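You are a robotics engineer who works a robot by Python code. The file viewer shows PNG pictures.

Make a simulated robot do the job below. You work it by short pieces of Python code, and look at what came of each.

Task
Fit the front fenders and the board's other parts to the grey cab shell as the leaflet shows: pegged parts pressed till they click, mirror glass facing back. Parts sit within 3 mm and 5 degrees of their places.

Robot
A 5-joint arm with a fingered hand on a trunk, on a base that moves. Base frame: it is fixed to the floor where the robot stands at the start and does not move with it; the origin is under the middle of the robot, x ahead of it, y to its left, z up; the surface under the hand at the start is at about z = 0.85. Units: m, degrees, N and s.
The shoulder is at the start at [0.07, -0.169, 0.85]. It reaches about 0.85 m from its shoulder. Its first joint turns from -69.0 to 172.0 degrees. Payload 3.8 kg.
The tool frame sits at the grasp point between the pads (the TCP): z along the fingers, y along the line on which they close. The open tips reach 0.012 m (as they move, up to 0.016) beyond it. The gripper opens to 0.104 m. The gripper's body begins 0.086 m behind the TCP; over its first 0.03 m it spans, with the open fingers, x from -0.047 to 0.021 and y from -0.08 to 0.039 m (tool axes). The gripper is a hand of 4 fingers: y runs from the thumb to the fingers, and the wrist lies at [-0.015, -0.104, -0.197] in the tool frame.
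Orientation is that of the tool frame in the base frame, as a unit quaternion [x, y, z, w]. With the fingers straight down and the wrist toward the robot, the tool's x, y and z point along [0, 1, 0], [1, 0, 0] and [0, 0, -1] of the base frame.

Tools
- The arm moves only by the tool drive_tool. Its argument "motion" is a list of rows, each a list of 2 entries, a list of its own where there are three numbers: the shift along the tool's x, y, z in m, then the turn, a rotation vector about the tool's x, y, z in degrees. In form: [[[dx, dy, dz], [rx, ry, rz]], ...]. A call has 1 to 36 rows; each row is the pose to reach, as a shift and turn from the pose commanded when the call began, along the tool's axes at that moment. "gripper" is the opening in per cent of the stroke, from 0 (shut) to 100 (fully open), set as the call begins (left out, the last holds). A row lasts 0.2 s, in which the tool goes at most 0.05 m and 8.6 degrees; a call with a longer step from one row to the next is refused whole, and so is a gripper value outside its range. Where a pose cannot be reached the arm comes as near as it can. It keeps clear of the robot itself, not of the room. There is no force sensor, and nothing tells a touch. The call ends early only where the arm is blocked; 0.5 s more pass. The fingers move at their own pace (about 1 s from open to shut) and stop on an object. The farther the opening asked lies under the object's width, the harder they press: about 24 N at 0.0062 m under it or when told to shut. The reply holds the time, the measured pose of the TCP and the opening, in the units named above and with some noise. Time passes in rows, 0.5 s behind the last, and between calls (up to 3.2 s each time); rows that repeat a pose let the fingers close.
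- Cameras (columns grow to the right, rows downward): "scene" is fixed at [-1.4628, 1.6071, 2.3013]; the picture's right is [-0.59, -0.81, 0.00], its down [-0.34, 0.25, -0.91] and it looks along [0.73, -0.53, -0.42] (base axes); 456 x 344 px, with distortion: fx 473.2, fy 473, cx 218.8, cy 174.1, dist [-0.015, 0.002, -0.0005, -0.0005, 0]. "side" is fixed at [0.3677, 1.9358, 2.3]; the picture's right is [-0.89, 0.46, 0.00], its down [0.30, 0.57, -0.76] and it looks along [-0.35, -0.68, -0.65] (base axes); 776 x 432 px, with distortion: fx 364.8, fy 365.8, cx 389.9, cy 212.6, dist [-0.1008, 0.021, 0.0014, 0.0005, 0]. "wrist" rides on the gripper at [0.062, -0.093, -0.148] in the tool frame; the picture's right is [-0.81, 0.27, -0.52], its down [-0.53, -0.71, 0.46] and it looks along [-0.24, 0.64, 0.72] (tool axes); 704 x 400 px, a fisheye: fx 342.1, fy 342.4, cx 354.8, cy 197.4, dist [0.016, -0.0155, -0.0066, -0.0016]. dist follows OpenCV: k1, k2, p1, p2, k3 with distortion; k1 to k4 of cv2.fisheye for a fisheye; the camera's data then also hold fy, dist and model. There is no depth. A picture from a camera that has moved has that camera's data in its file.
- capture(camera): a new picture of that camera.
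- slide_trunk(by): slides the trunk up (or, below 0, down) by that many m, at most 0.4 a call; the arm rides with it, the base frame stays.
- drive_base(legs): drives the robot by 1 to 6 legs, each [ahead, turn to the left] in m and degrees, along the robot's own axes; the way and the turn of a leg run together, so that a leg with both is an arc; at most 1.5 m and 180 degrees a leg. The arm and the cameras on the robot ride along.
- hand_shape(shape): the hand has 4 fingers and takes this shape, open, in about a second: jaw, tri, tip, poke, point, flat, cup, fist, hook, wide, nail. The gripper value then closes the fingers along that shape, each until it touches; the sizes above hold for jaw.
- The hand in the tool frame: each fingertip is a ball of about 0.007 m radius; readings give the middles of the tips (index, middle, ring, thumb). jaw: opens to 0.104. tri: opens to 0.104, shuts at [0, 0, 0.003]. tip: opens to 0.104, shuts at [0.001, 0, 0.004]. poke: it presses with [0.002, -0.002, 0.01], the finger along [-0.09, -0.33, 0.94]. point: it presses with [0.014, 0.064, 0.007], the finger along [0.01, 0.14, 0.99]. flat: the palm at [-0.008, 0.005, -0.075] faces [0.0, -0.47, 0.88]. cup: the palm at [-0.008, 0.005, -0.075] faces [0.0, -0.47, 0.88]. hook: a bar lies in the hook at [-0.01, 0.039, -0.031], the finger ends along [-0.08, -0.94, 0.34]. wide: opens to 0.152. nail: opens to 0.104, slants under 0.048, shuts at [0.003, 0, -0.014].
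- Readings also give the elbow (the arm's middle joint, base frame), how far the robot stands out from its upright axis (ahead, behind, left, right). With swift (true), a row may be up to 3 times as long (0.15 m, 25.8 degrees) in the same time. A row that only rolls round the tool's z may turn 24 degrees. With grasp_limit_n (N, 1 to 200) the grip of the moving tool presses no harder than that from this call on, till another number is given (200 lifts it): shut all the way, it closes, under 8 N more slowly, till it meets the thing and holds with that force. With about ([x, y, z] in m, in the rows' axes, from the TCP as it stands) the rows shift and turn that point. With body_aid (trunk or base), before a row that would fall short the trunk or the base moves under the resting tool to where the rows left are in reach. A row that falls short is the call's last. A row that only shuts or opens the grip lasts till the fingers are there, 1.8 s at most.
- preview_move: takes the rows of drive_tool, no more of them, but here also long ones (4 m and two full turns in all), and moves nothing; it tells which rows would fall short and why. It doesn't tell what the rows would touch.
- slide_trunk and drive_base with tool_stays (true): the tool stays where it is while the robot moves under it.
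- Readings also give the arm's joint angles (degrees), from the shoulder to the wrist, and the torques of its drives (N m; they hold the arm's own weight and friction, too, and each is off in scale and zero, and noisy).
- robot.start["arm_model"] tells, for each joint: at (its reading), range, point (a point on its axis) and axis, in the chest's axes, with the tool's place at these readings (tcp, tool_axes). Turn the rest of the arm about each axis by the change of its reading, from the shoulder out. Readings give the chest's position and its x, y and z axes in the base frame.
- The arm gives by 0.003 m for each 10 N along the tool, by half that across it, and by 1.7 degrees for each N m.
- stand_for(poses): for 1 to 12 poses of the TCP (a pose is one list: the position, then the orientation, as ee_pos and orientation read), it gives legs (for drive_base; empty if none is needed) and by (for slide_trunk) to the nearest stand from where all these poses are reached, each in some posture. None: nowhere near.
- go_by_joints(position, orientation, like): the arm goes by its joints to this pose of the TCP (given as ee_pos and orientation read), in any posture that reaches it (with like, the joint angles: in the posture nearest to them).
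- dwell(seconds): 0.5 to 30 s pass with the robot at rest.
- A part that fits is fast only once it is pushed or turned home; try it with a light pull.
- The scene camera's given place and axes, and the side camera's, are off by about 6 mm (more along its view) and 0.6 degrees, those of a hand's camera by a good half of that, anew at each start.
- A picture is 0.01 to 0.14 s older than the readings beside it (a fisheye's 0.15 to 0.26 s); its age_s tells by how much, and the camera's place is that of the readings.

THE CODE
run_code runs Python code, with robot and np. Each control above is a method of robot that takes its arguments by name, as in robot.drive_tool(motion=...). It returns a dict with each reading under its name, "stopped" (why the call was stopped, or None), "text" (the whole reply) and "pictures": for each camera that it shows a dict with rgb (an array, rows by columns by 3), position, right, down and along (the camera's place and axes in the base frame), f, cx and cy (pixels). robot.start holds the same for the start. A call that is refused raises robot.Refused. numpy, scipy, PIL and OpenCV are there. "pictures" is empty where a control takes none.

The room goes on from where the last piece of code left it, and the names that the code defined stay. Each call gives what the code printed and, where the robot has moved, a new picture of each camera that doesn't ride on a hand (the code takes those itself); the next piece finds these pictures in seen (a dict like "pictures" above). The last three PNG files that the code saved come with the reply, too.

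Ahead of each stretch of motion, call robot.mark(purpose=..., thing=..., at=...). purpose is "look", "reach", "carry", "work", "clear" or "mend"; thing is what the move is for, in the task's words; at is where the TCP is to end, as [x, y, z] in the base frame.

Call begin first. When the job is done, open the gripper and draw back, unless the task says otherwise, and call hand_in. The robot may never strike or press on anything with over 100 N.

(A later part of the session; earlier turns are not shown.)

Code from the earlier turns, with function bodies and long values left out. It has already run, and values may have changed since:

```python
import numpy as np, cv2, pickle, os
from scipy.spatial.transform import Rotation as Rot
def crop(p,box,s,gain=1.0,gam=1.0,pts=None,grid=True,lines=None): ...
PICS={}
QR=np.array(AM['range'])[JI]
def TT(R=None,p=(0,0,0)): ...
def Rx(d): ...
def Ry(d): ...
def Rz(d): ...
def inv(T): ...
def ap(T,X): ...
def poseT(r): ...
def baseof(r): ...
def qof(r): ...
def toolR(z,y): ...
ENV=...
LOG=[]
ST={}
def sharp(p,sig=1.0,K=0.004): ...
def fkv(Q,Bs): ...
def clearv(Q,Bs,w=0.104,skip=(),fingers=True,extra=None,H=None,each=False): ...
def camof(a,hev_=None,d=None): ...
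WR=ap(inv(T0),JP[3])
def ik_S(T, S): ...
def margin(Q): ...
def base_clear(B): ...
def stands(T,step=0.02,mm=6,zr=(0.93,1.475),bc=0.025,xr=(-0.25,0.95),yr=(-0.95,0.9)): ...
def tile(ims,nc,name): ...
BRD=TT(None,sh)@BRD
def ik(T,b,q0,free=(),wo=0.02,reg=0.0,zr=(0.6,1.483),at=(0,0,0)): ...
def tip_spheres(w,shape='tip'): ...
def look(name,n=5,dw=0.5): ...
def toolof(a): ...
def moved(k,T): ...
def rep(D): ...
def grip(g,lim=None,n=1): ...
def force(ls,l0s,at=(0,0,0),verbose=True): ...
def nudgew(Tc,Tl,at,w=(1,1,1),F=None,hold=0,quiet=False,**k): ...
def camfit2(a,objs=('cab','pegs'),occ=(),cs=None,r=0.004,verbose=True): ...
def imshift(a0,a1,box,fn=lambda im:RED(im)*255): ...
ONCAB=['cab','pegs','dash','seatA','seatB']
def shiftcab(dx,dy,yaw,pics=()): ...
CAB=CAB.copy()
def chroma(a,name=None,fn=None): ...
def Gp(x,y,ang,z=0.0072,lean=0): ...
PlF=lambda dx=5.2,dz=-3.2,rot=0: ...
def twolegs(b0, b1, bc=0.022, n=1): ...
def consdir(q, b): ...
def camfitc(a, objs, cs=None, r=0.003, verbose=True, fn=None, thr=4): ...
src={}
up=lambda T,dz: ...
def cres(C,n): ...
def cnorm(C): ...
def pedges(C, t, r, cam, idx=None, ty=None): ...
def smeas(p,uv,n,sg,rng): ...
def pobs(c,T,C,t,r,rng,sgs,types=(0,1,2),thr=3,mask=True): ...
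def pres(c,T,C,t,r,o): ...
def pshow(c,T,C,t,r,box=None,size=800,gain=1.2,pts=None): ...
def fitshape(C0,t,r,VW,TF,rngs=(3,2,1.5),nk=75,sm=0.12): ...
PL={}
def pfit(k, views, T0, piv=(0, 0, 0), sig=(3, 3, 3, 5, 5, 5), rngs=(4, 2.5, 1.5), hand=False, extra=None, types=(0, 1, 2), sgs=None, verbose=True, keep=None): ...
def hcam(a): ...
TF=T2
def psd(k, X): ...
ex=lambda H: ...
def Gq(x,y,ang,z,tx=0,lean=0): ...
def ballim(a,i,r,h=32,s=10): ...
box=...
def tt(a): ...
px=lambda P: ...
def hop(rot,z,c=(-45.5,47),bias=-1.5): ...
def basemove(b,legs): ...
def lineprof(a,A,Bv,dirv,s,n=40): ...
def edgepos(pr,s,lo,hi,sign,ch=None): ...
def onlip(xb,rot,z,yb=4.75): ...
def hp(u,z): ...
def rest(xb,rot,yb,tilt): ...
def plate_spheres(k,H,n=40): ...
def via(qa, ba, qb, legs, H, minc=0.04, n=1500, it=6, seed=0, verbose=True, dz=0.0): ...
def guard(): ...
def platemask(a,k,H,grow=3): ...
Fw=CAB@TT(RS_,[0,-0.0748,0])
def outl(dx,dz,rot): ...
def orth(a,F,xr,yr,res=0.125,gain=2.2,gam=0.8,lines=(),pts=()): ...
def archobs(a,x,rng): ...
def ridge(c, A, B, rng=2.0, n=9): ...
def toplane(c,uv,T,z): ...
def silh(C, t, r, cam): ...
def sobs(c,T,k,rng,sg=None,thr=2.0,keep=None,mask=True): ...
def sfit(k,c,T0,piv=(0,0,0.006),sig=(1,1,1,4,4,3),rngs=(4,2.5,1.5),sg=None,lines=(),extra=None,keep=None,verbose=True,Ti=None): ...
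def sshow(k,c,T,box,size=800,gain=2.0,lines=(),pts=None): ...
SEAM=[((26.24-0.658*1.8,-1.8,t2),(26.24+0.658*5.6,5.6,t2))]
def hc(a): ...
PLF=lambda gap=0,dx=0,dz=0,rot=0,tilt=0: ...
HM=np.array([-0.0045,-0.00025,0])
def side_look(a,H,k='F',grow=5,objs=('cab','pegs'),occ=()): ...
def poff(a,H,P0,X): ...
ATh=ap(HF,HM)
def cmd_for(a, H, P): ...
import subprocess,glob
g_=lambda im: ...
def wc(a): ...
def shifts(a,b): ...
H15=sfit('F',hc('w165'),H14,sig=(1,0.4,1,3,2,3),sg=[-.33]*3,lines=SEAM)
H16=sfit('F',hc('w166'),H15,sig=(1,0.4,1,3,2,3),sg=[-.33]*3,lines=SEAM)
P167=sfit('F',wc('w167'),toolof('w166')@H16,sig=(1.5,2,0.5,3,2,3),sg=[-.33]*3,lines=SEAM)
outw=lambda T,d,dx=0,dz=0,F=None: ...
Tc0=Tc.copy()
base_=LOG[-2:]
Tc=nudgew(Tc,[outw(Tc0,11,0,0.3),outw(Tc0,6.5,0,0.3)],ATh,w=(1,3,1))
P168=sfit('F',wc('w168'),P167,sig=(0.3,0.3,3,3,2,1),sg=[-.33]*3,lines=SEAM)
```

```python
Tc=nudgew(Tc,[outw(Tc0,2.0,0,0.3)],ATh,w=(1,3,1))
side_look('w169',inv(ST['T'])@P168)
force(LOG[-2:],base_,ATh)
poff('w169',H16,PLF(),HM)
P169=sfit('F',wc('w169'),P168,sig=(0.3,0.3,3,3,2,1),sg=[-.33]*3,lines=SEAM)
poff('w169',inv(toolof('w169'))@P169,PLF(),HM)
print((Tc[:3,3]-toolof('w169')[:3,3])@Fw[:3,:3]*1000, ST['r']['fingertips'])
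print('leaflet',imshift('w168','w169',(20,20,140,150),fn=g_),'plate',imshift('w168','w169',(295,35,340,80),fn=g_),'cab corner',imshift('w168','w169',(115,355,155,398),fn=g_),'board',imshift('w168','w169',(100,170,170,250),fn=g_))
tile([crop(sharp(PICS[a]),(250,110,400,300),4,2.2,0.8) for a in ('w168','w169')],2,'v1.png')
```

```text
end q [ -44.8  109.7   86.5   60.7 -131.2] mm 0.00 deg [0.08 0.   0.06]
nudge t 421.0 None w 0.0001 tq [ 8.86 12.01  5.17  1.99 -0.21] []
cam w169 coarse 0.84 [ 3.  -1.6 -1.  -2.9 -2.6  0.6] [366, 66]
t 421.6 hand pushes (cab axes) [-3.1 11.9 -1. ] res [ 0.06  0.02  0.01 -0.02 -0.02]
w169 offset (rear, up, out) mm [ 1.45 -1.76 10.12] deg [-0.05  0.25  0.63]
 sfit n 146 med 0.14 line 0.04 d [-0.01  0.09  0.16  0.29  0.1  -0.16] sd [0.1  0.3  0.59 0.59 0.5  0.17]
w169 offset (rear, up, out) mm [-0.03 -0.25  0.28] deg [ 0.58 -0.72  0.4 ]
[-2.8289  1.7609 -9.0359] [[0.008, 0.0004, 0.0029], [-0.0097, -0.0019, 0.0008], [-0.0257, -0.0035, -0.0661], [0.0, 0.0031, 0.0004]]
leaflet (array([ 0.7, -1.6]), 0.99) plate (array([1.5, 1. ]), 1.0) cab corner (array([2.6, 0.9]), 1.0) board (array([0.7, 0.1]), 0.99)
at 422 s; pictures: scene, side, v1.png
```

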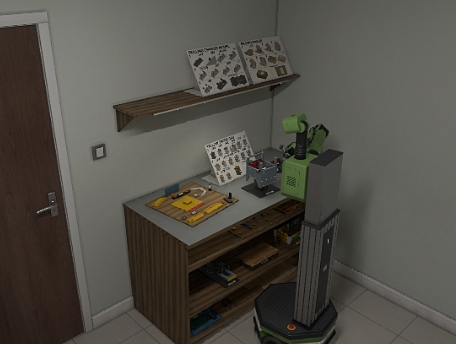

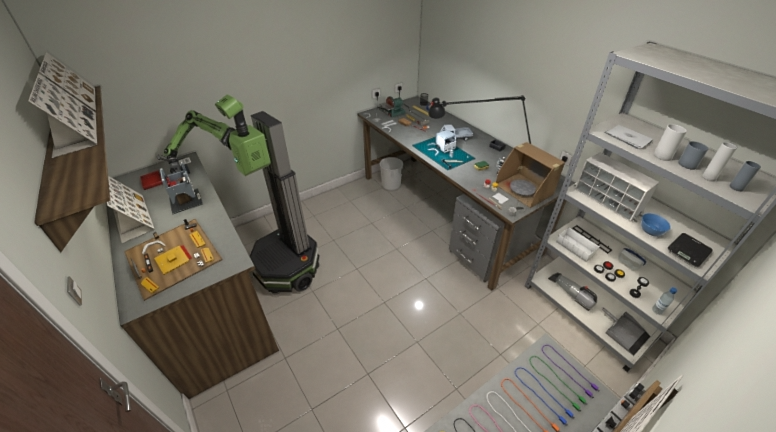

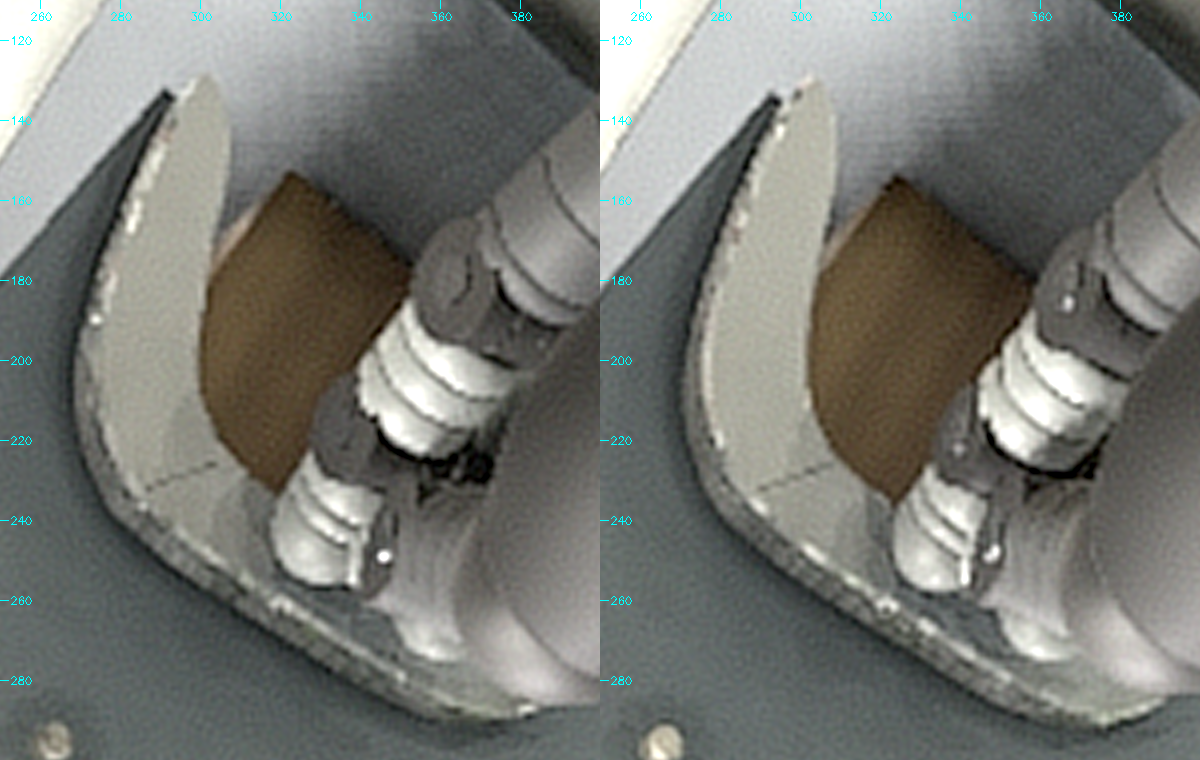

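```python
Tc=nudgew(Tc,[outw(Tc0,9,0,0.3),outw(Tc0,14.5,0,0.3)],ATh,w=(1,3,1),gripper=19,grasp_limit_n=6)
side_look('w170',inv(ST['T'])@P168)
force(LOG[-2:],base_,ATh)
poff('w170',H16,PLF(),HM)
P170=sfit('F',wc('w170'),P168,sig=(0.3,0.3,3,3,2,1),sg=[-.33]*3,lines=SEAM)
poff('w170',inv(toolof('w170'))@P170,PLF(),HM)
print((Tc[:3,3]-toolof('w170')[:3,3])@Fw[:3,:3]*1000, ST['r']['fingertips'])
for a in ['w162','w163','w164','w165','w167','w168','w169','w170']:
    Tm_=poseT(PICS[a]['r']); D_=inv(Fw)@Tm_@inv(toolof(a))@Fw; print(a,(D_[:3,3]*1000).round(1),np.degrees(Rot.from_matrix(D_[:3,:3]).as_rotvec()).round(2))
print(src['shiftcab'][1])
tile([crop(sharp(PICS[a]),(250,110,400,300),4,2.2,0.8) for a in ('w169','w170')],2,'v1.png')
```

```text
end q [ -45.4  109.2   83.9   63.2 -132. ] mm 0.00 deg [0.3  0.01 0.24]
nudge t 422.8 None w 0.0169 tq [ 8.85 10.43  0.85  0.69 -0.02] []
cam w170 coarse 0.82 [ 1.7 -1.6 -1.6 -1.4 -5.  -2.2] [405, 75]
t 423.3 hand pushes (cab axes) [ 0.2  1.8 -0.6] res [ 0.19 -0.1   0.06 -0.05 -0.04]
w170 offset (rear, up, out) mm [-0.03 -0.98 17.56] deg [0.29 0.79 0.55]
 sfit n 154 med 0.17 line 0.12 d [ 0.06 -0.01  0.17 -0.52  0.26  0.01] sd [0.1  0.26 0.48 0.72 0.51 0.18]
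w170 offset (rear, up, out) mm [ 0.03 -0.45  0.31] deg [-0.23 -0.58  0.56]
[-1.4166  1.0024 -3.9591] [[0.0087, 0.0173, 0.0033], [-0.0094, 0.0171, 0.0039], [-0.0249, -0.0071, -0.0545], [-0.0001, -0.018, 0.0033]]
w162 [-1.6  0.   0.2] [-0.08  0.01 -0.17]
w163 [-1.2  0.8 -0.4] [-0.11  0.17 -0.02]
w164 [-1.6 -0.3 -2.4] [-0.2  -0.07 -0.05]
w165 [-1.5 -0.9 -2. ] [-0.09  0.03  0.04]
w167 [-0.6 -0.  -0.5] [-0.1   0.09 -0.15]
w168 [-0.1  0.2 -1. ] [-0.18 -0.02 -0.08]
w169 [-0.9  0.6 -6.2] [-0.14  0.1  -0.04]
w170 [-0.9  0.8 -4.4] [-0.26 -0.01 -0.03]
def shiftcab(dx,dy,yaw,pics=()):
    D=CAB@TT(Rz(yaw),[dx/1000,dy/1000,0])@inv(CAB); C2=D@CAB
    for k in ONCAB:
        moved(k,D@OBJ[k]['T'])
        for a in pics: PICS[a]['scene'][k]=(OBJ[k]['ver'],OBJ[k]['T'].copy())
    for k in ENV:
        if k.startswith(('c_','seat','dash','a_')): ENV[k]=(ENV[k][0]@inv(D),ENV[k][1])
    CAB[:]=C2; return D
at 423 s; pictures: scene, side, v1.png
```

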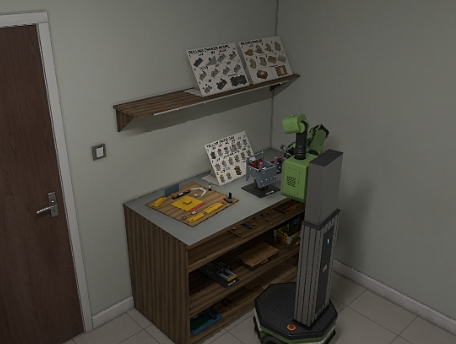

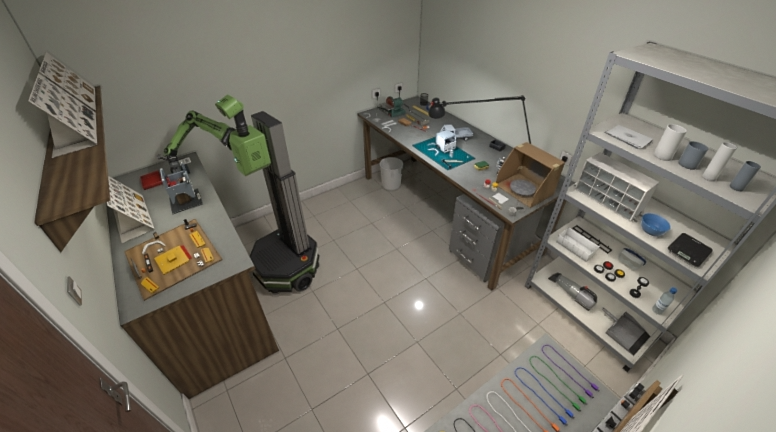

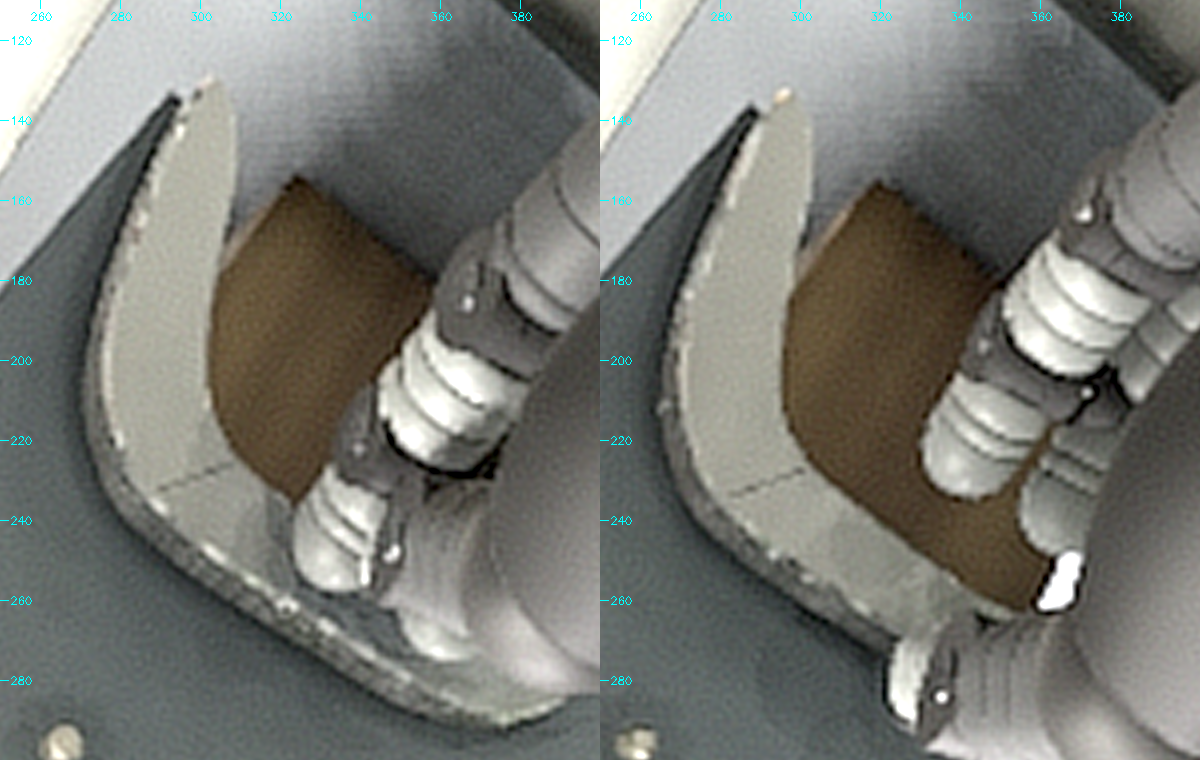

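```python
FWREL=inv(CAB)@Fw
def recab(dx,dy,yaw,pics=()):
    D=shiftcab(dx,dy,yaw,pics); Fw[:]=CAB@FWREL
    for a in pics: camfit2(a,['cab','pegs'])
    return D
D_=recab(0,3.6,0,['w170']); P170=D_@P170
poff('w170',H16,PLF(),HM)
Tin=cmd_for('w170',H16,PLF(2.4,dz=-0.6,rot=0.5))
Tc=nudgew(Tc,[outw(Tin,6),Tin],ATh,w=(1,3,1))
grip(0,5); n0=len(LOG)
look('w171',dw=0)
Tc=nudgew(Tc,[outw(Tin,3.2)],ATh,w=(1,3,1))
side_look('w172',inv(ST['T'])@P170)
force(LOG[-2:],base_,ATh)
poff('w172',H16,PLF(),HM)
P172=sfit('F',wc('w172'),P170,sig=(0.3,0.3,3,3,2,1),sg=[-.33]*3,lines=SEAM)
poff('w172',inv(toolof('w172'))@P172,PLF(),HM)
shifts('w171','w172')
tile([crop(sharp(PICS[a]),(250,110,400,300),4,2.2,0.8) for a in ('w171','w172')],2,'v1.png')
```

```text
cam w170 coarse 0.82 [-0.3 -0.1  1.  -1.3 -5.3 -2.1] [405, 77]
w170 offset (rear, up, out) mm [-0.04 -0.97 17.61] deg [0.29 0.77 0.55]
end q [ -44.5  109.5   87.1   60.  -130.8] mm 0.00 deg [0.29 0.01 0.23]
nudge t 424.1 None w 0.0201 tq [ 8.98 10.61  0.4   0.64 -0.1 ] []
grip t 425.4 w 0.0081 tips [0.009, 0.0121, 0.0056] [-0.0005, -0.0125, 0.0037] None
end q [ -44.6  109.3   86.5   60.7 -131. ] mm 0.00 deg [0.36 0.01 0.29]
nudge t 426.1 None w 0.0075 tq [ 9.51 11.19 -0.68  0.78  0.  ] []
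cam w172 coarse 0.80 [ 0.6  1.5  0.4 -1.2 -3.7  0.2] [394, 72]
t 426.6 hand pushes (cab axes) [ 0.2 -2.5  1.9] res [-0.01  0.13 -0.02 -0.01 -0.01]
w172 offset (rear, up, out) mm [-0.34 -0.23  3.94] deg [0.28 0.36 0.38]
 sfit n 133 med 0.15 line 0.07 d [-0.04 -0.01 -0.25  0.37 -0.38 -0.03] sd [0.1  0.26 0.53 0.71 0.61 0.19]
w172 offset (rear, up, out) mm [ 0.03 -0.41  0.03] deg [ 0.14 -0.95  0.53]
tip (array([-1.2,  0.3]), 0.93) bend (array([-0.8,  0.6]), 0.98) index (array([-0. , -0.7]), 0.99) thumb (array([-0. , -1.6]), 0.99)
at 427 s; pictures: scene, side, v1.png
```

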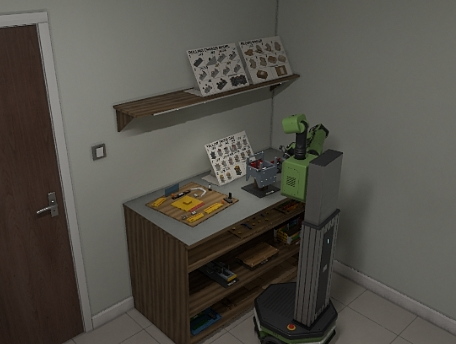

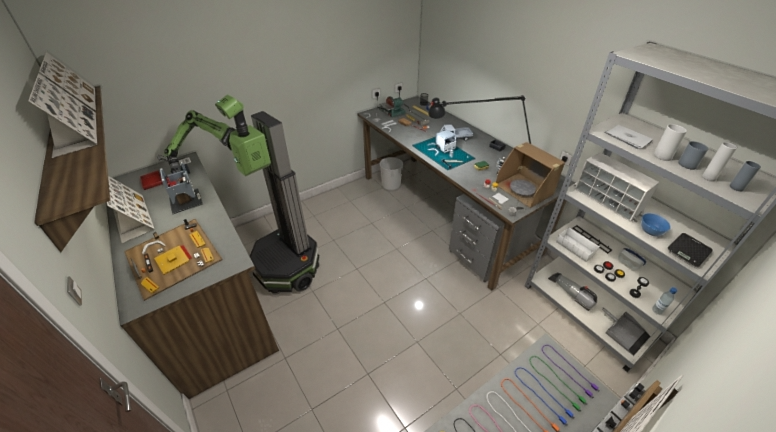

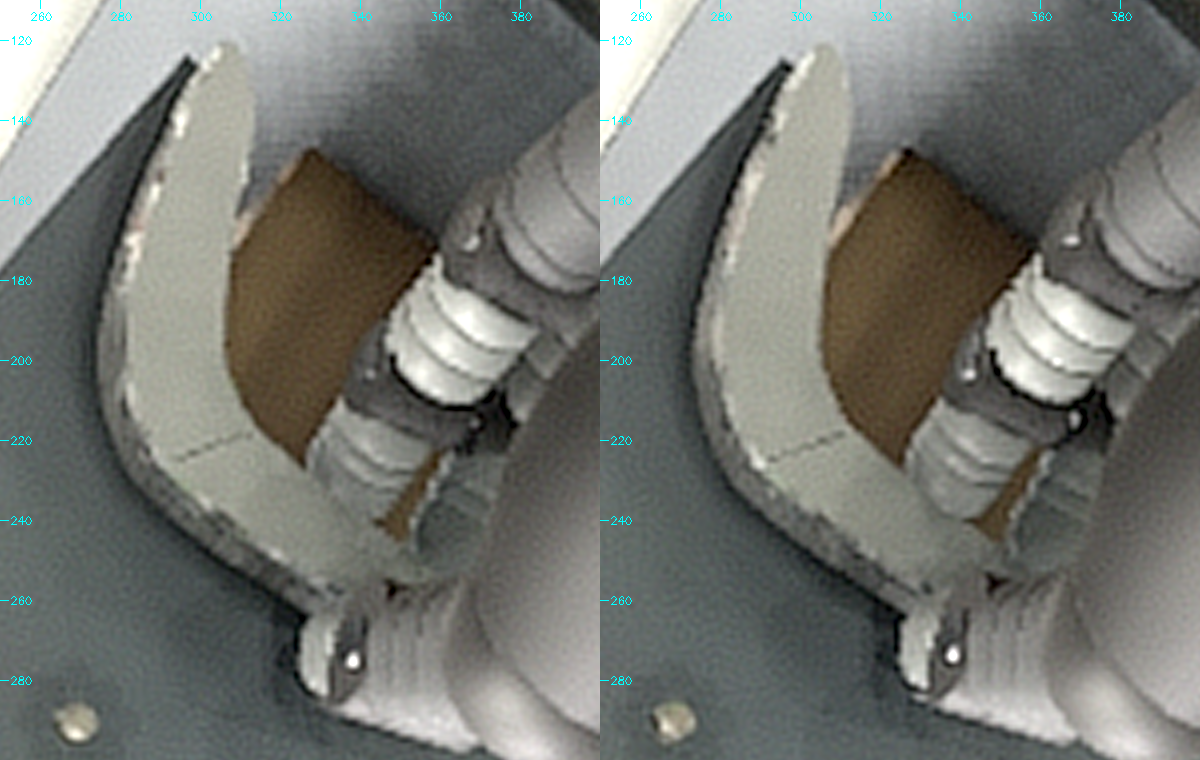

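```python
for l in LOG:
    if l.get('shape')=='nail': print(l['t'],l['gripper_width'],l['fingertips'])
tile([crop(sharp(PICS[a]),(240,120,480,340),4,1.6,0.8) for a in ('w8','w10')],2,'v1.png')
print(robot.start['text'][:3000])
```

```text
22.3 0.1033 [[0.0007, 0.0577, 0.0036], [-0.0094, -0.0029, -0.046], [-0.0257, -0.008, -0.0508], [-0.0003, -0.0586, 0.0019]]
24.8 0.0292 [[0.0025, 0.0219, -0.0141], [-0.0088, -0.0043, -0.0469], [-0.0254, -0.0076, -0.055], [0.0018, -0.0225, -0.0148]]
25.3 0.0292 [[0.0025, 0.0219, -0.0141], [-0.0088, -0.0043, -0.0469], [-0.0254, -0.0076, -0.055], [0.0018, -0.0225, -0.0148]]
28.4 0.0292 [[0.0025, 0.0219, -0.0141], [-0.0088, -0.0043, -0.0469], [-0.0254, -0.0076, -0.055], [0.0018, -0.0225, -0.0148]]
28.9 0.0292 [[0.0025, 0.0219, -0.0141], [-0.0088, -0.0043, -0.0469], [-0.0254, -0.0076, -0.055], [0.0018, -0.0225, -0.0148]]
30.7 0.0292 [[0.0025, 0.0219, -0.0141], [-0.0088, -0.0043, -0.0469], [-0.0254, -0.0076, -0.055], [0.0018, -0.0225, -0.0148]]
31.2 0.0292 [[0.0025, 0.0219, -0.0141], [-0.0088, -0.0043, -0.0469], [-0.0254, -0.0076, -0.055], [0.0018, -0.0225, -0.0148]]
t: 0.0
ee_pos: [0.5823, -0.1396, 1.1231]
orientation: [0.708, 0.707, -0.001, 0.0]
gripper_width: 0.1036
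shape: jaw
fingertips: [[0.0065, 0.0584, 0.0027], [-0.0099, 0.0589, 0.0037], [-0.0282, 0.0588, -0.0001], [-0.0003, -0.0586, 0.0019]]
joint angles: [128.1, -1.5, 0.0, 24.1, 0.0, -115.2, 1.5]
joint torques: [15.75, 0.72, -0.92, 5.86, -0.03, 0.92, 0.09]
elbow: [0.3182, -0.1614, 1.0824]
trunk travel left (down, up): [-0.303, 0.637]
robot x, y, heading: [-0.002, 0.0018, -0.0]
stands out: [0.658, 0.272, 0.309, 0.309]
chest position: [-0.0006, -0.0006, 0.8497]
chest axes: [[1.0, 0.0, 0.0], [0.0, 1.0, 0.0001], [0.0, -0.0001, 1.0]]
at 427 s; pictures: v1.png
```

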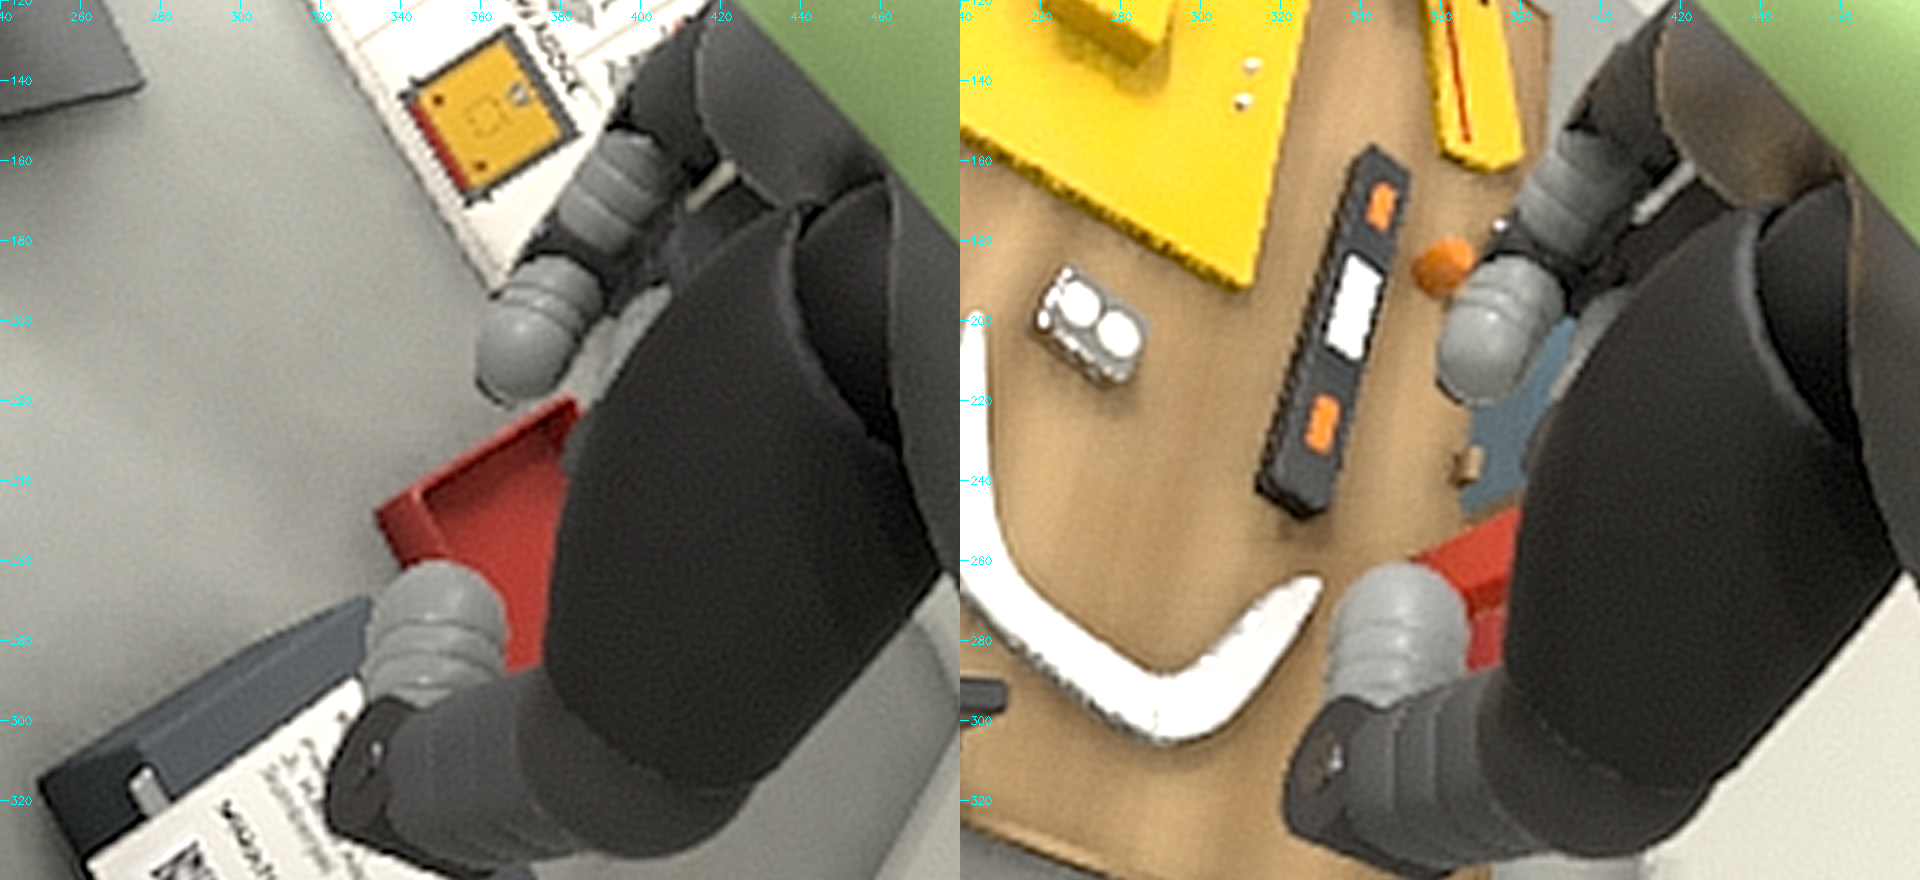

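```python
print(subprocess.run("grep -n -E '^def |^[A-Za-z_0-9]+=lambda' lib1[5-9].py lib20.py | cut -c1-170",shell=True,capture_output=True,text=True).stdout)
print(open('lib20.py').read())
```

```text
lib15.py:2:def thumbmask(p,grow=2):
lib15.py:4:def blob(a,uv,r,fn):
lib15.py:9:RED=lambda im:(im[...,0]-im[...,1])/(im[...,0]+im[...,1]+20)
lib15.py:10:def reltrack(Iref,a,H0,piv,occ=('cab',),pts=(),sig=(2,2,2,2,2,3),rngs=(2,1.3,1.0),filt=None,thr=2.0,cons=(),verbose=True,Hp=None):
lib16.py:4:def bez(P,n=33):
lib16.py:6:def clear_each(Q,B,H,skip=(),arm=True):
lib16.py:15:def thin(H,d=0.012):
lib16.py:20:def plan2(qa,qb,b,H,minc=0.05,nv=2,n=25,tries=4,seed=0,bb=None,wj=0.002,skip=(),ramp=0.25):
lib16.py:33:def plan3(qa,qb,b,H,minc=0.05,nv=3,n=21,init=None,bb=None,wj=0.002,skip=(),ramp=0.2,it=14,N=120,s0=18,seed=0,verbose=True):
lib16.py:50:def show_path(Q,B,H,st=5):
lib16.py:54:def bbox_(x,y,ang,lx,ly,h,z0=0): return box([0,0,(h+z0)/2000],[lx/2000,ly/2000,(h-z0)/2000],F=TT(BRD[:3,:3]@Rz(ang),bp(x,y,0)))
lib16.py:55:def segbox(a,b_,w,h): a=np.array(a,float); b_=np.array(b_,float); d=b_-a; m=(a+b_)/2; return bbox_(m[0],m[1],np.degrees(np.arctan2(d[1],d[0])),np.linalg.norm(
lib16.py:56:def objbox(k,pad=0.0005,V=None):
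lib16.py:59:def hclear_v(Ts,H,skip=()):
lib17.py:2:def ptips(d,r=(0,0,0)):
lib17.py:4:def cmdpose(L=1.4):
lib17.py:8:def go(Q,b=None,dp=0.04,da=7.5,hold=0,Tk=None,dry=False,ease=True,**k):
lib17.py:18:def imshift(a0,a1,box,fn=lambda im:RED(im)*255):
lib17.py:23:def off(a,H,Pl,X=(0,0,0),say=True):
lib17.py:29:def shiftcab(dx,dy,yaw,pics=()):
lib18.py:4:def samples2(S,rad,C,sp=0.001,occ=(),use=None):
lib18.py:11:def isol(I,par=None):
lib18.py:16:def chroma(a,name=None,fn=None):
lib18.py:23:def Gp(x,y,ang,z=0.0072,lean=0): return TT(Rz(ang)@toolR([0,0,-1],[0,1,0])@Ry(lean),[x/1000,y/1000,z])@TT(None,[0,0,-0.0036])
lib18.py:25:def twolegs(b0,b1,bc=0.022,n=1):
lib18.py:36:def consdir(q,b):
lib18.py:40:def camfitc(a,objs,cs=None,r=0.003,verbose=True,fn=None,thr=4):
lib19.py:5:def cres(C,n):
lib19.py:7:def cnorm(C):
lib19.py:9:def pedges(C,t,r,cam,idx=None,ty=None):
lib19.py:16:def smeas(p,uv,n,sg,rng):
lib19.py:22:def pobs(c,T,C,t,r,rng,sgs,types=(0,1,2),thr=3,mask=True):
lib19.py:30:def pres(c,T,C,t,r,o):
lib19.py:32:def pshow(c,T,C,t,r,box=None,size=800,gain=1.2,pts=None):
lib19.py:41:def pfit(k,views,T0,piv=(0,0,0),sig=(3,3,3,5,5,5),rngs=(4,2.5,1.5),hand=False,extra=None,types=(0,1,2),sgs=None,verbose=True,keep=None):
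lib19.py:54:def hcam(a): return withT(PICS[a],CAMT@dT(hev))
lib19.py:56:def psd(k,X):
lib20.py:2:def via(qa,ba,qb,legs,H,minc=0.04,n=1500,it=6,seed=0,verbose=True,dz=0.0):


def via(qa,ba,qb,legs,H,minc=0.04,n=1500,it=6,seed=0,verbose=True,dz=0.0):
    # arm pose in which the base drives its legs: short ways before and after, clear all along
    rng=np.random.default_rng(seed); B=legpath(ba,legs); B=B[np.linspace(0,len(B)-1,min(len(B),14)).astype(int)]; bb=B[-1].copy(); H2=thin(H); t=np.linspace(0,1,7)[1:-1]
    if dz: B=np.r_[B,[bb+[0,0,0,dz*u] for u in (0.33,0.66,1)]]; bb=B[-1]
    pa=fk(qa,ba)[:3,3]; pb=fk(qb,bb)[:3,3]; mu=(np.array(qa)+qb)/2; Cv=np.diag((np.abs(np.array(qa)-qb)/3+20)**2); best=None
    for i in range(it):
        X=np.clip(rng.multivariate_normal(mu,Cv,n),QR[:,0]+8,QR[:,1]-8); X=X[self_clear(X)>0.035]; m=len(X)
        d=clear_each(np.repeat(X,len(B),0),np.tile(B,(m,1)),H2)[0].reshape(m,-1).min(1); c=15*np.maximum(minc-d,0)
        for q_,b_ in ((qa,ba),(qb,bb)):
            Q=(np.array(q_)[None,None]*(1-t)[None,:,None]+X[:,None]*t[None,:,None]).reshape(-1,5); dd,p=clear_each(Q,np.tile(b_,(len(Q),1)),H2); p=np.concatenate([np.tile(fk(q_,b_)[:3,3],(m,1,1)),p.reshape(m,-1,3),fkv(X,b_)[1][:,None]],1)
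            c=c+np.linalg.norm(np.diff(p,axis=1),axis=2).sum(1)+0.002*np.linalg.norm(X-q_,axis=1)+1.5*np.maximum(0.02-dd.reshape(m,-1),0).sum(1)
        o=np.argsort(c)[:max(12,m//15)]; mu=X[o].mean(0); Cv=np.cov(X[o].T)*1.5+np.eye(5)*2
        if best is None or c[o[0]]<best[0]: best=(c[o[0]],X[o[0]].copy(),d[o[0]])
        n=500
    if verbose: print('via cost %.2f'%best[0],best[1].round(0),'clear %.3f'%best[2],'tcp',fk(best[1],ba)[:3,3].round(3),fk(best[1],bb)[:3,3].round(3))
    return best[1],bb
at 427 s; pictures: none, as the robot has not moved
```

```python
C_,t_,r_,s_=PL['F']
MX=np.diag([-1.,1,1,1]); MY=np.diag([1.,-1,1,1])
print(np.linalg.det(TF['F2'][:3,:3]), len(C_), s_, np.shape(s_))
PL['G']=((C_*[-1,1])[::-1].copy(),t_,r_,s_)
TG=TF['F2']@MX; print(rep(inv(BRD)@TG))
from shapely.geometry import Polygon
```

```text
-0.9999999999999983 300 [[0, -0.4, -0.6], [0.7, 0, -0.7], [-0.33, -0.33, -0.33]] (3, 3)
(array([270.43,  54.68,   0.  ]), array([  0.  ,   0.  , 168.83]))
Traceback (most recent call last):
  File "code398", line 6, in <module>
    from shapely.geometry import Polygon
ModuleNotFoundError: No module named 'shapely'
at 427 s; pictures: none, as the robot has not moved
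```

```python
m_=cv2.moments((PL['G'][0]).astype(np.float32)); print('area',m_['m00'],'com',m_['m10']/m_['m00'],m_['m01']/m_['m00'])
CG=PL['G'][0]
for x in (-10,-5,0,4.5,10,15): 
    k=np.abs(CG[:,0]-x)<0.9; print(x,np.round(np.sort(CG[k,1]),1))
out2=lambda T,C:ap(inv(BRD)@T,np.c_[C,0*C[:,0]]/1000)[:,:2]*1000
ims=[orth(a,BRD@TT(None,[0,0,0.004]),(130,440),(-15,260),res=0.33,gain=1.1,gam=0.9,lines=[out2(TG,CG)]) for a in ('w79','w123','w154','w155')]
tile(ims,2,'v1.png')
```

```text
area 2503.555604201324 com -3.794883870916397 -16.49957826357283
-10 [-5.2  9.2]
-5 [-5.1 -5.1  8.8  8.9]
0 [-5.1  8.5]
4.5 [-5.2 -5.2  8.2  8.3]
10 [-5.4 -5.4  7.9]
15 [-6.2 -5.9  7.4  7.5]
at 427 s; pictures: v1.png
```

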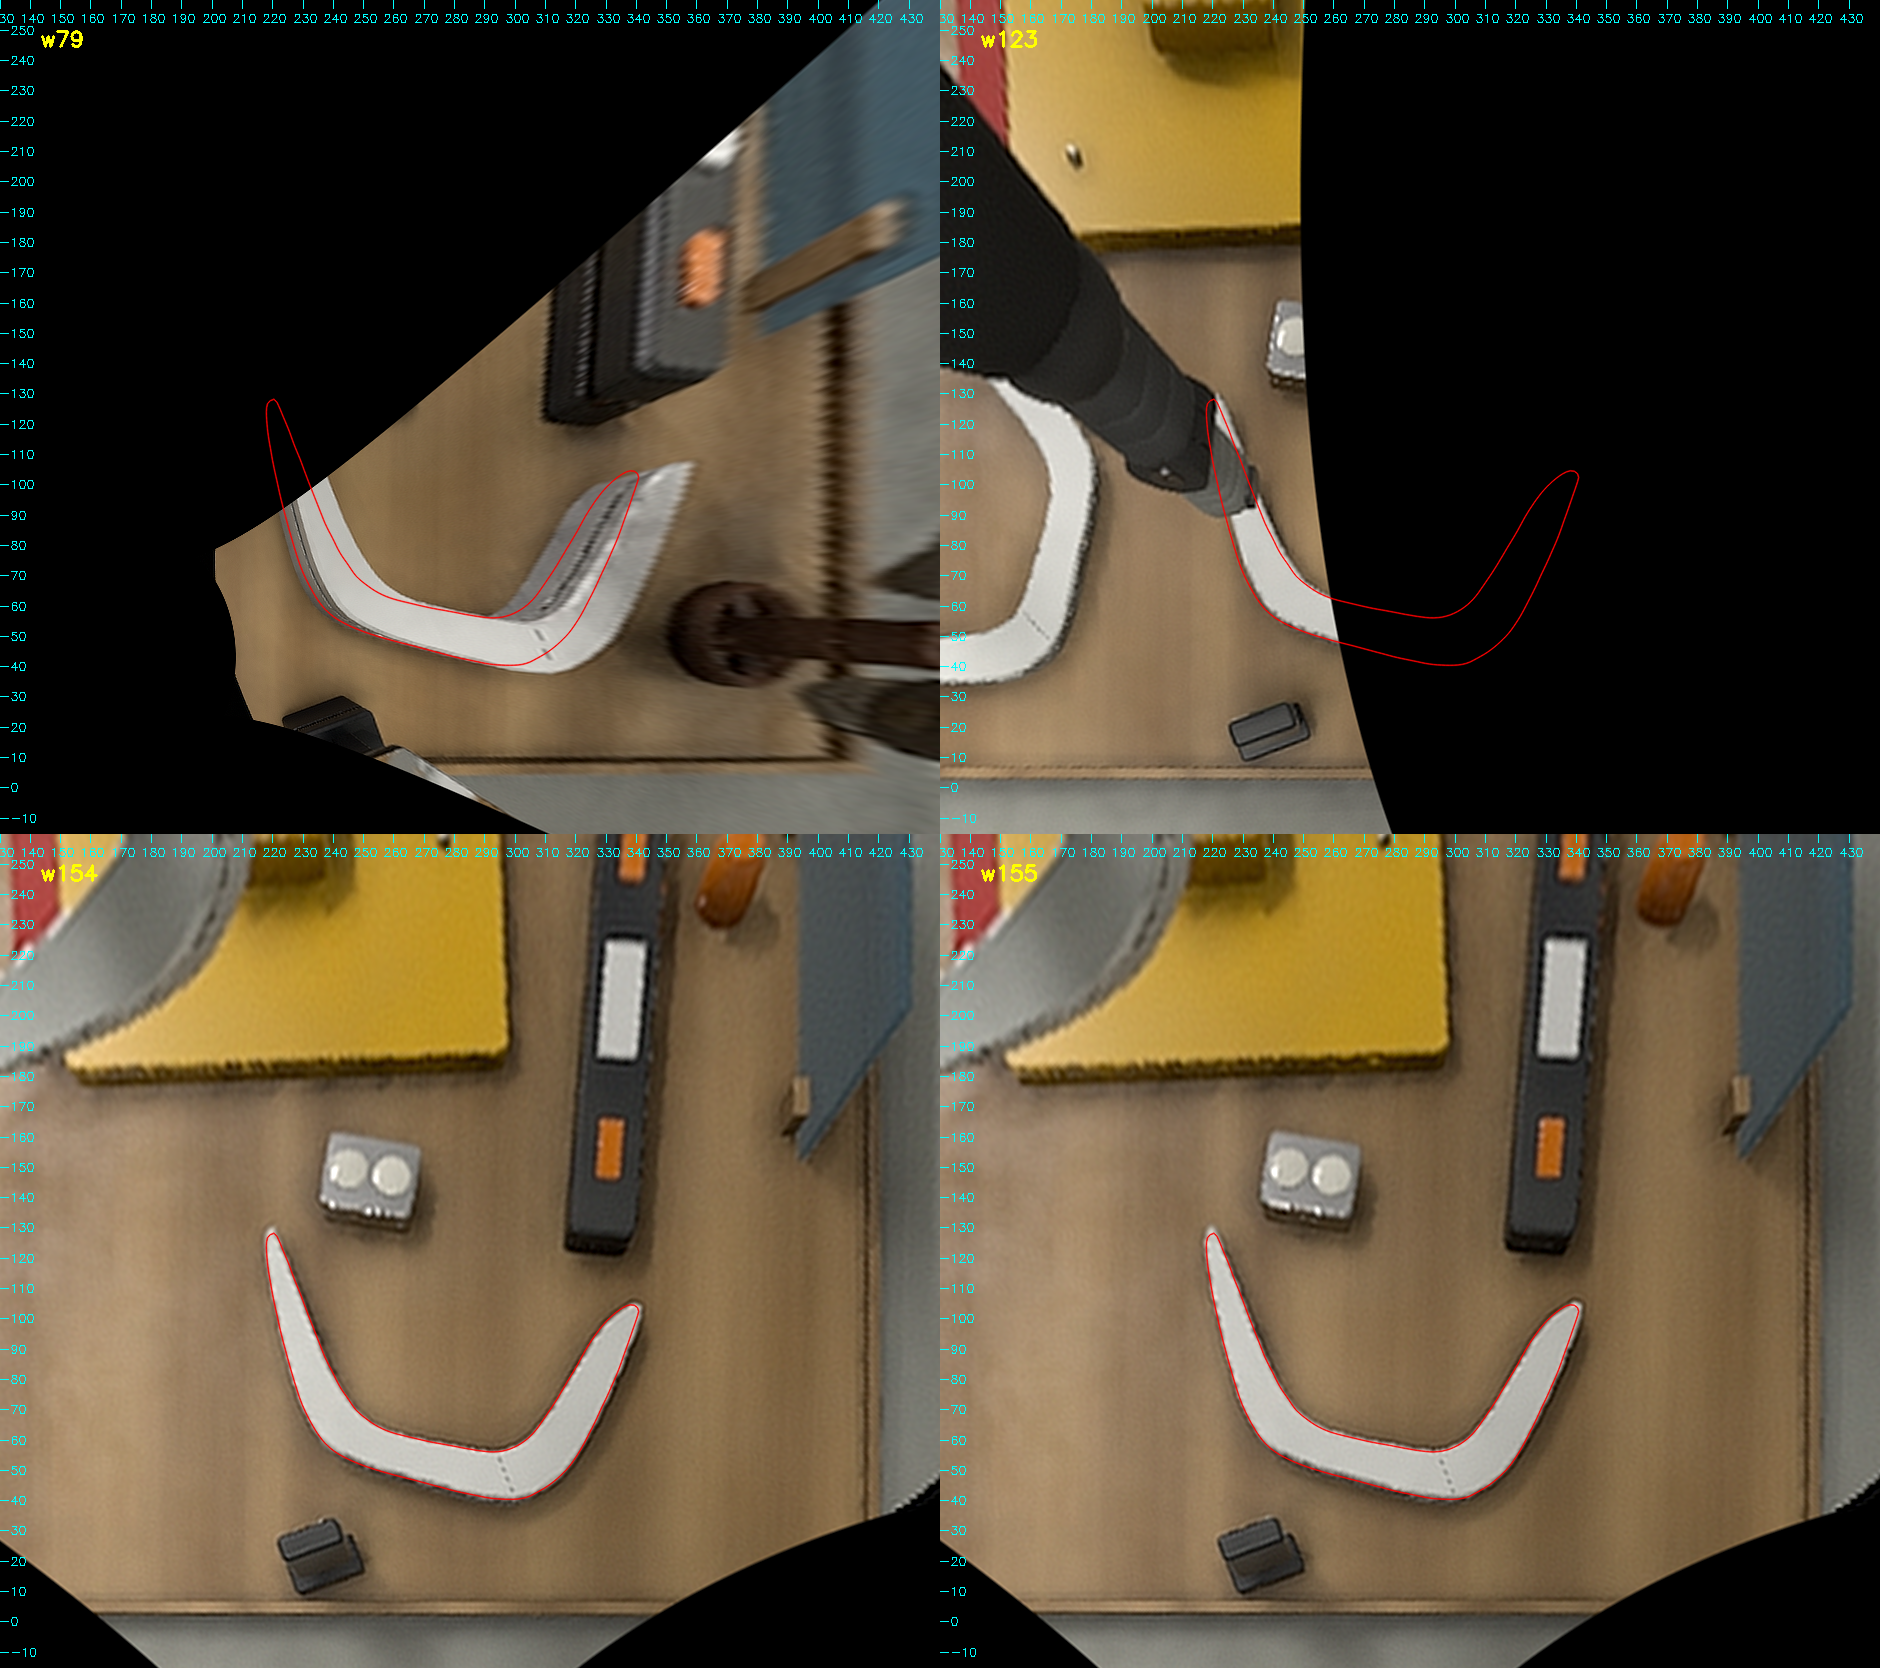

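```python
TF['G']=TG
LWREL=MY@FWREL@MX; Lw=CAB@LWREL
print(rep(LWREL),np.linalg.det(LWREL[:3,:3]))
PLG=lambda gap=0,dx=0,dz=0,rot=0,tilt=0: Lw@TT(None,[(-1.25+dx)/1000,(-5.0+dz)/1000,gap/1000])@TT(Rx(tilt)@Rz(-1.65+rot),[0,0,0])@TT(None,[-0.0045,0.00025,0])
HMG=HM*[-1,1,1]
# F1 is fitted
PF1=PLF(0,0,-0.4,0.5); moved('F1',PF1); ONCAB.append('F1')
def wallbox(F,x0,x1,y0,y1,t): return box([(x0+x1)/2000,(y0+y1)/2000,t/2000],[(x1-x0)/2000,(y1-y0)/2000,t/2000],F=F)
ENV['a_F1']=wallbox(Fw,-36,42,-12,6,9); ENV['a_F1a']=wallbox(Fw,-68,-30,-62,-3,9); ENV['a_F1b']=wallbox(Fw,32,68,-64,-3,9)
ATN=np.array([0.002,0,-0.0145])
def Gn(x,y,ang,z,tx=0,lean=0): return TT(Rz(ang)@toolR([0,0,-1],[0,1,0])@Ry(lean)@Rx(tx),[x/1000,y/1000,z/1000])@TT(None,-ATN)
print(Gq(0,0,0,0).round(3)); print(Gq(0,0,180,0).round(3))
GG=Gn(-3,1.8,178,8.0); HG0=inv(GG)
Tpick=TG@GG; Tplace=PLG()@GG
Qp,Bp=stands(Tpick); Ql,Bl=stands(Tplace)
def summ(Q,B):
    print(len(Q)); 
    if len(Q): print(' x',B[:,0].min().round(2),B[:,0].max().round(2),'y',B[:,1].min().round(2),B[:,1].max().round(2),'th',B[:,2].min().round(0),B[:,2].max().round(0),'z',B[:,3].min().round(2),B[:,3].max().round(2))
summ(Qp,Bp); summ(Ql,Bl)
rng_=np.random.default_rng(0)
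for Q_,B_ in ((Qp,Bp),(Ql,Bl)):
    i=rng_.choice(len(Q_),min(14,len(Q_)),replace=False); print(np.c_[Q_[i].round(0),B_[i].round(2),margin(Q_[i]).round(0)])
print(QR)
```

```text
(array([-0. , 74.8,  0. ]), array([  -0.  , -127.28, -127.28])) 0.9999999999999977
[[-1.     0.     0.     0.   ]
 [ 0.     1.     0.     0.   ]
 [ 0.     0.    -1.     0.004]
 [ 0.     0.     0.     1.   ]]
[[ 1.    -0.     0.     0.   ]
 [-0.    -1.     0.     0.   ]
 [ 0.     0.    -1.     0.004]
 [ 0.     0.     0.     1.   ]]
0
2974
 x -0.07 0.23 y -0.49 0.58 th 13.0 96.0 z 0.93 1.47
[]
[[  34.     72.     48.   -104.    -93.     -0.04    0.1    55.72    1.09   11.  ]
 [  19.     51.     47.   -102.    -63.      0.02   -0.08   63.58    1.33   13.  ]
 [  -5.     44.     70.    -98.    -55.      0.15    0.09   46.95    1.43   17.  ]
 [  11.     54.     68.    -91.    -82.      0.12    0.3    27.6     1.29   24.  ]
 [  -2.     46.     63.    -91.    -59.      0.13    0.13   44.96    1.43   24.  ]
 [  27.     62.     66.   -103.    -93.      0.04    0.24   35.15    1.15   12.  ]
 [   9.     50.     38.    -75.    -67.      0.07    0.19   47.06    1.41   26.  ]
 [  10.     53.     58.    -88.    -76.      0.08    0.24   36.28    1.33   27.  ]
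 [  43.     89.     26.    -87.   -110.     -0.02    0.25   58.79    0.99   14.  ]
 [  33.     63.     78.   -107.   -107.      0.13    0.36   20.73    1.07    8.  ]
 [  37.     80.     31.    -95.    -95.     -0.06    0.09   64.28    1.07   19.  ]
 [  37.     86.     33.   -108.    -93.     -0.06   -0.07   78.2     1.01    7.  ]
 [  31.     63.     25.    -56.   -103.      0.14    0.51   24.48    1.25   13.  ]
 [   8.     52.     79.   -109.    -72.      0.1     0.13   38.66    1.29    6.  ]]
[[ -66.  170.]
 [ -23.  147.]
 [   2.  144.]
 [-115.  115.]
 [-172.  172.]]
at 427 s; pictures: none, as the robot has not moved
```

```python
print(Tpick.round(3), ap(Tpick,WR))
for a in ['w139','w151','w154']:
    l=PICS[a]['r']; print(a,qof(l),baseof(l),poseT(l)[:3,1].round(2))
for mm in (0,-5):
    Q_,B_=stands(Tpick,mm=mm,bc=0.0); summ(Q_,B_)
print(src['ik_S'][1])
W=ap(Tpick,WR); g=[np.arange(-0.1,0.6,0.02),np.arange(-0.6,0.8,0.02),np.arange(1.47,0.9,-0.02)]
S=np.stack(np.meshgrid(*g,indexing='ij'),-1).reshape(-1,3); Q_,B_=ik_S(Tpick,S); k=margin(Q_)>0; Q_,B_=Q_[k],B_[k]; bc_=base_clear(B_); o=np.argsort(-bc_)[:12]; print(np.c_[Q_[o].round(0),B_[o].round(2),bc_[o].round(3),margin(Q_[o]).round(0)])
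```

```text
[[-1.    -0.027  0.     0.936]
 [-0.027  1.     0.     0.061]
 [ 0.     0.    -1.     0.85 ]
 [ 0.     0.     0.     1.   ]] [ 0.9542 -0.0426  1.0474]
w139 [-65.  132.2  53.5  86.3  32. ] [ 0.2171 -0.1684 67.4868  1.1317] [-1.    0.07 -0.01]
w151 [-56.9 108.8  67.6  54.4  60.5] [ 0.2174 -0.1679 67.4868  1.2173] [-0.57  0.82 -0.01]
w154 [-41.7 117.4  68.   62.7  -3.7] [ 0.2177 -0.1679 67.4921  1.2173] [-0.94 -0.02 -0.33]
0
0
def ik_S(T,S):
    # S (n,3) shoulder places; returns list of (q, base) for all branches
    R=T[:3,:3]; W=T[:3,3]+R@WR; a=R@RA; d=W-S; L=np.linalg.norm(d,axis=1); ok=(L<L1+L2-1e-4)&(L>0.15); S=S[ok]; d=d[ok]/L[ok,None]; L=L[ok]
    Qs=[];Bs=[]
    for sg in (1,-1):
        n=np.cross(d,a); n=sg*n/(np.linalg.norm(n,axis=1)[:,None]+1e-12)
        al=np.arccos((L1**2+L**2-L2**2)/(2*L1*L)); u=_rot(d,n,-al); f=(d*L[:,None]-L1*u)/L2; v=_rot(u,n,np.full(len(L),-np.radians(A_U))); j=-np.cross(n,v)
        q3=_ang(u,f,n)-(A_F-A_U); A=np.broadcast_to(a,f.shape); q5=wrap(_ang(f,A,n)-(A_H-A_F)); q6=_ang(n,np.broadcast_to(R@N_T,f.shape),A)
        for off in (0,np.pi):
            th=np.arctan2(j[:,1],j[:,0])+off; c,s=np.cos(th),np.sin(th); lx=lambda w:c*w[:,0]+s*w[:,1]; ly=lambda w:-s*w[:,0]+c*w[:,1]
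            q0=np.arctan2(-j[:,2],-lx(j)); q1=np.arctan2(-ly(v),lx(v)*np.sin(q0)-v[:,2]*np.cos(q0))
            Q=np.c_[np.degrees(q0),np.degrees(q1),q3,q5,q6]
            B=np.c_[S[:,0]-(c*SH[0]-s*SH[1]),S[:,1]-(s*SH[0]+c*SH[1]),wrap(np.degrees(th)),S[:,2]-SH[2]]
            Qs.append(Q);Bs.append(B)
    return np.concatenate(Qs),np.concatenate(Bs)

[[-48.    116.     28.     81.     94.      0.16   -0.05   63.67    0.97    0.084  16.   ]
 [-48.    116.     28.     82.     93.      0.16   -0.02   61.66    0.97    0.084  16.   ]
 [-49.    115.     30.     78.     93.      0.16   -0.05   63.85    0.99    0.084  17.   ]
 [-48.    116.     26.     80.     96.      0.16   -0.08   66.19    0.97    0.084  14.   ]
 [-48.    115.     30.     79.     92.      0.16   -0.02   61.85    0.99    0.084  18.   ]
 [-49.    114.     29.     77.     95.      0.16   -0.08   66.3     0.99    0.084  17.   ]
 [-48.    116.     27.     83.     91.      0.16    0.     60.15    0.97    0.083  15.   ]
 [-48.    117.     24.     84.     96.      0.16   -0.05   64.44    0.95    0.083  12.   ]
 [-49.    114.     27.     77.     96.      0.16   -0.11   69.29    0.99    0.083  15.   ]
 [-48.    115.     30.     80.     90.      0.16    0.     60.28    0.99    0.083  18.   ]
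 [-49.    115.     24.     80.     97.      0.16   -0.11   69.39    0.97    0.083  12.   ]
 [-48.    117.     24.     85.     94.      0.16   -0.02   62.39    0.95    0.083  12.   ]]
at 427 s; pictures: none, as the robot has not moved
```

```python
print(ENV['leaf'][0].round(3),ENV['leaf'][1]); print(inv(ENV['leaf'][0]).round(3))
q_,b_,d_,a_=ik(Tpick,[0.21,0.01,63,1.22],[-53,98,56,48,79],free=[2,3],at=ATN,reg=0.0001); print(q_,b_,d_,a_)
HN=tip_spheres(0.0235,'nail')
print(clearv(q_[None],b_[None],H=HN,each=True)); print(fkv(q_[None],b_[None])[2].round(3))
def boxlines(e):
    F=inv(e[0]); h=np.array(e[1]); V=np.array([[x,y,z] for x in(-1,1) for y in(-1,1) for z in(-1,1)])*h; V=ap(F,V); E=[(0,1),(0,2),(0,4),(1,3),(1,5),(2,3),(2,6),(3,7),(4,5),(4,6),(5,7),(6,7)]; return [V[list(e_)] for e_ in E]
ims=[]
for a in ('w155','w156','w157','w8'):
    ims.append(crop(camof(a),(0,0,704,400),1.35,1.3,0.9,lines=boxlines(ENV['leaf'])))
tile(ims,2,'v1.png')
```

```text
[[ 0.182 -0.983  0.    -0.439]
 [ 0.486  0.09   0.87  -1.338]
 [-0.855 -0.158  0.494  0.387]
 [ 0.     0.     0.     1.   ]] [0.21  0.155 0.034]
[[ 0.182  0.486 -0.855  1.061]
 [-0.983  0.09  -0.158 -0.25 ]
 [ 0.     0.87   0.494  0.973]
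 [ 0.     0.     0.     1.   ]]
[-53.7874  98.3012  54.2532  51.7819  76.2954] [ 0.21    0.01   64.3291  1.1978] 0.004146825639419949 0.10939626497316621
{'bench': 0.0074, 'leaf': 0.0182, 'board': 0.0008, 'p_bumper': 0.0451, 'p_hl2': 0.0357, 'p_F20': 0.0061, 'p_F21': 0.0017, 'p_F22': 0.0267, 'p_m2': 0.001}
[[[ 0.393 -0.     1.198]
  [ 0.721 -0.094  1.203]
  [ 0.954 -0.043  1.047]]]
at 427 s; pictures: v1.png
```

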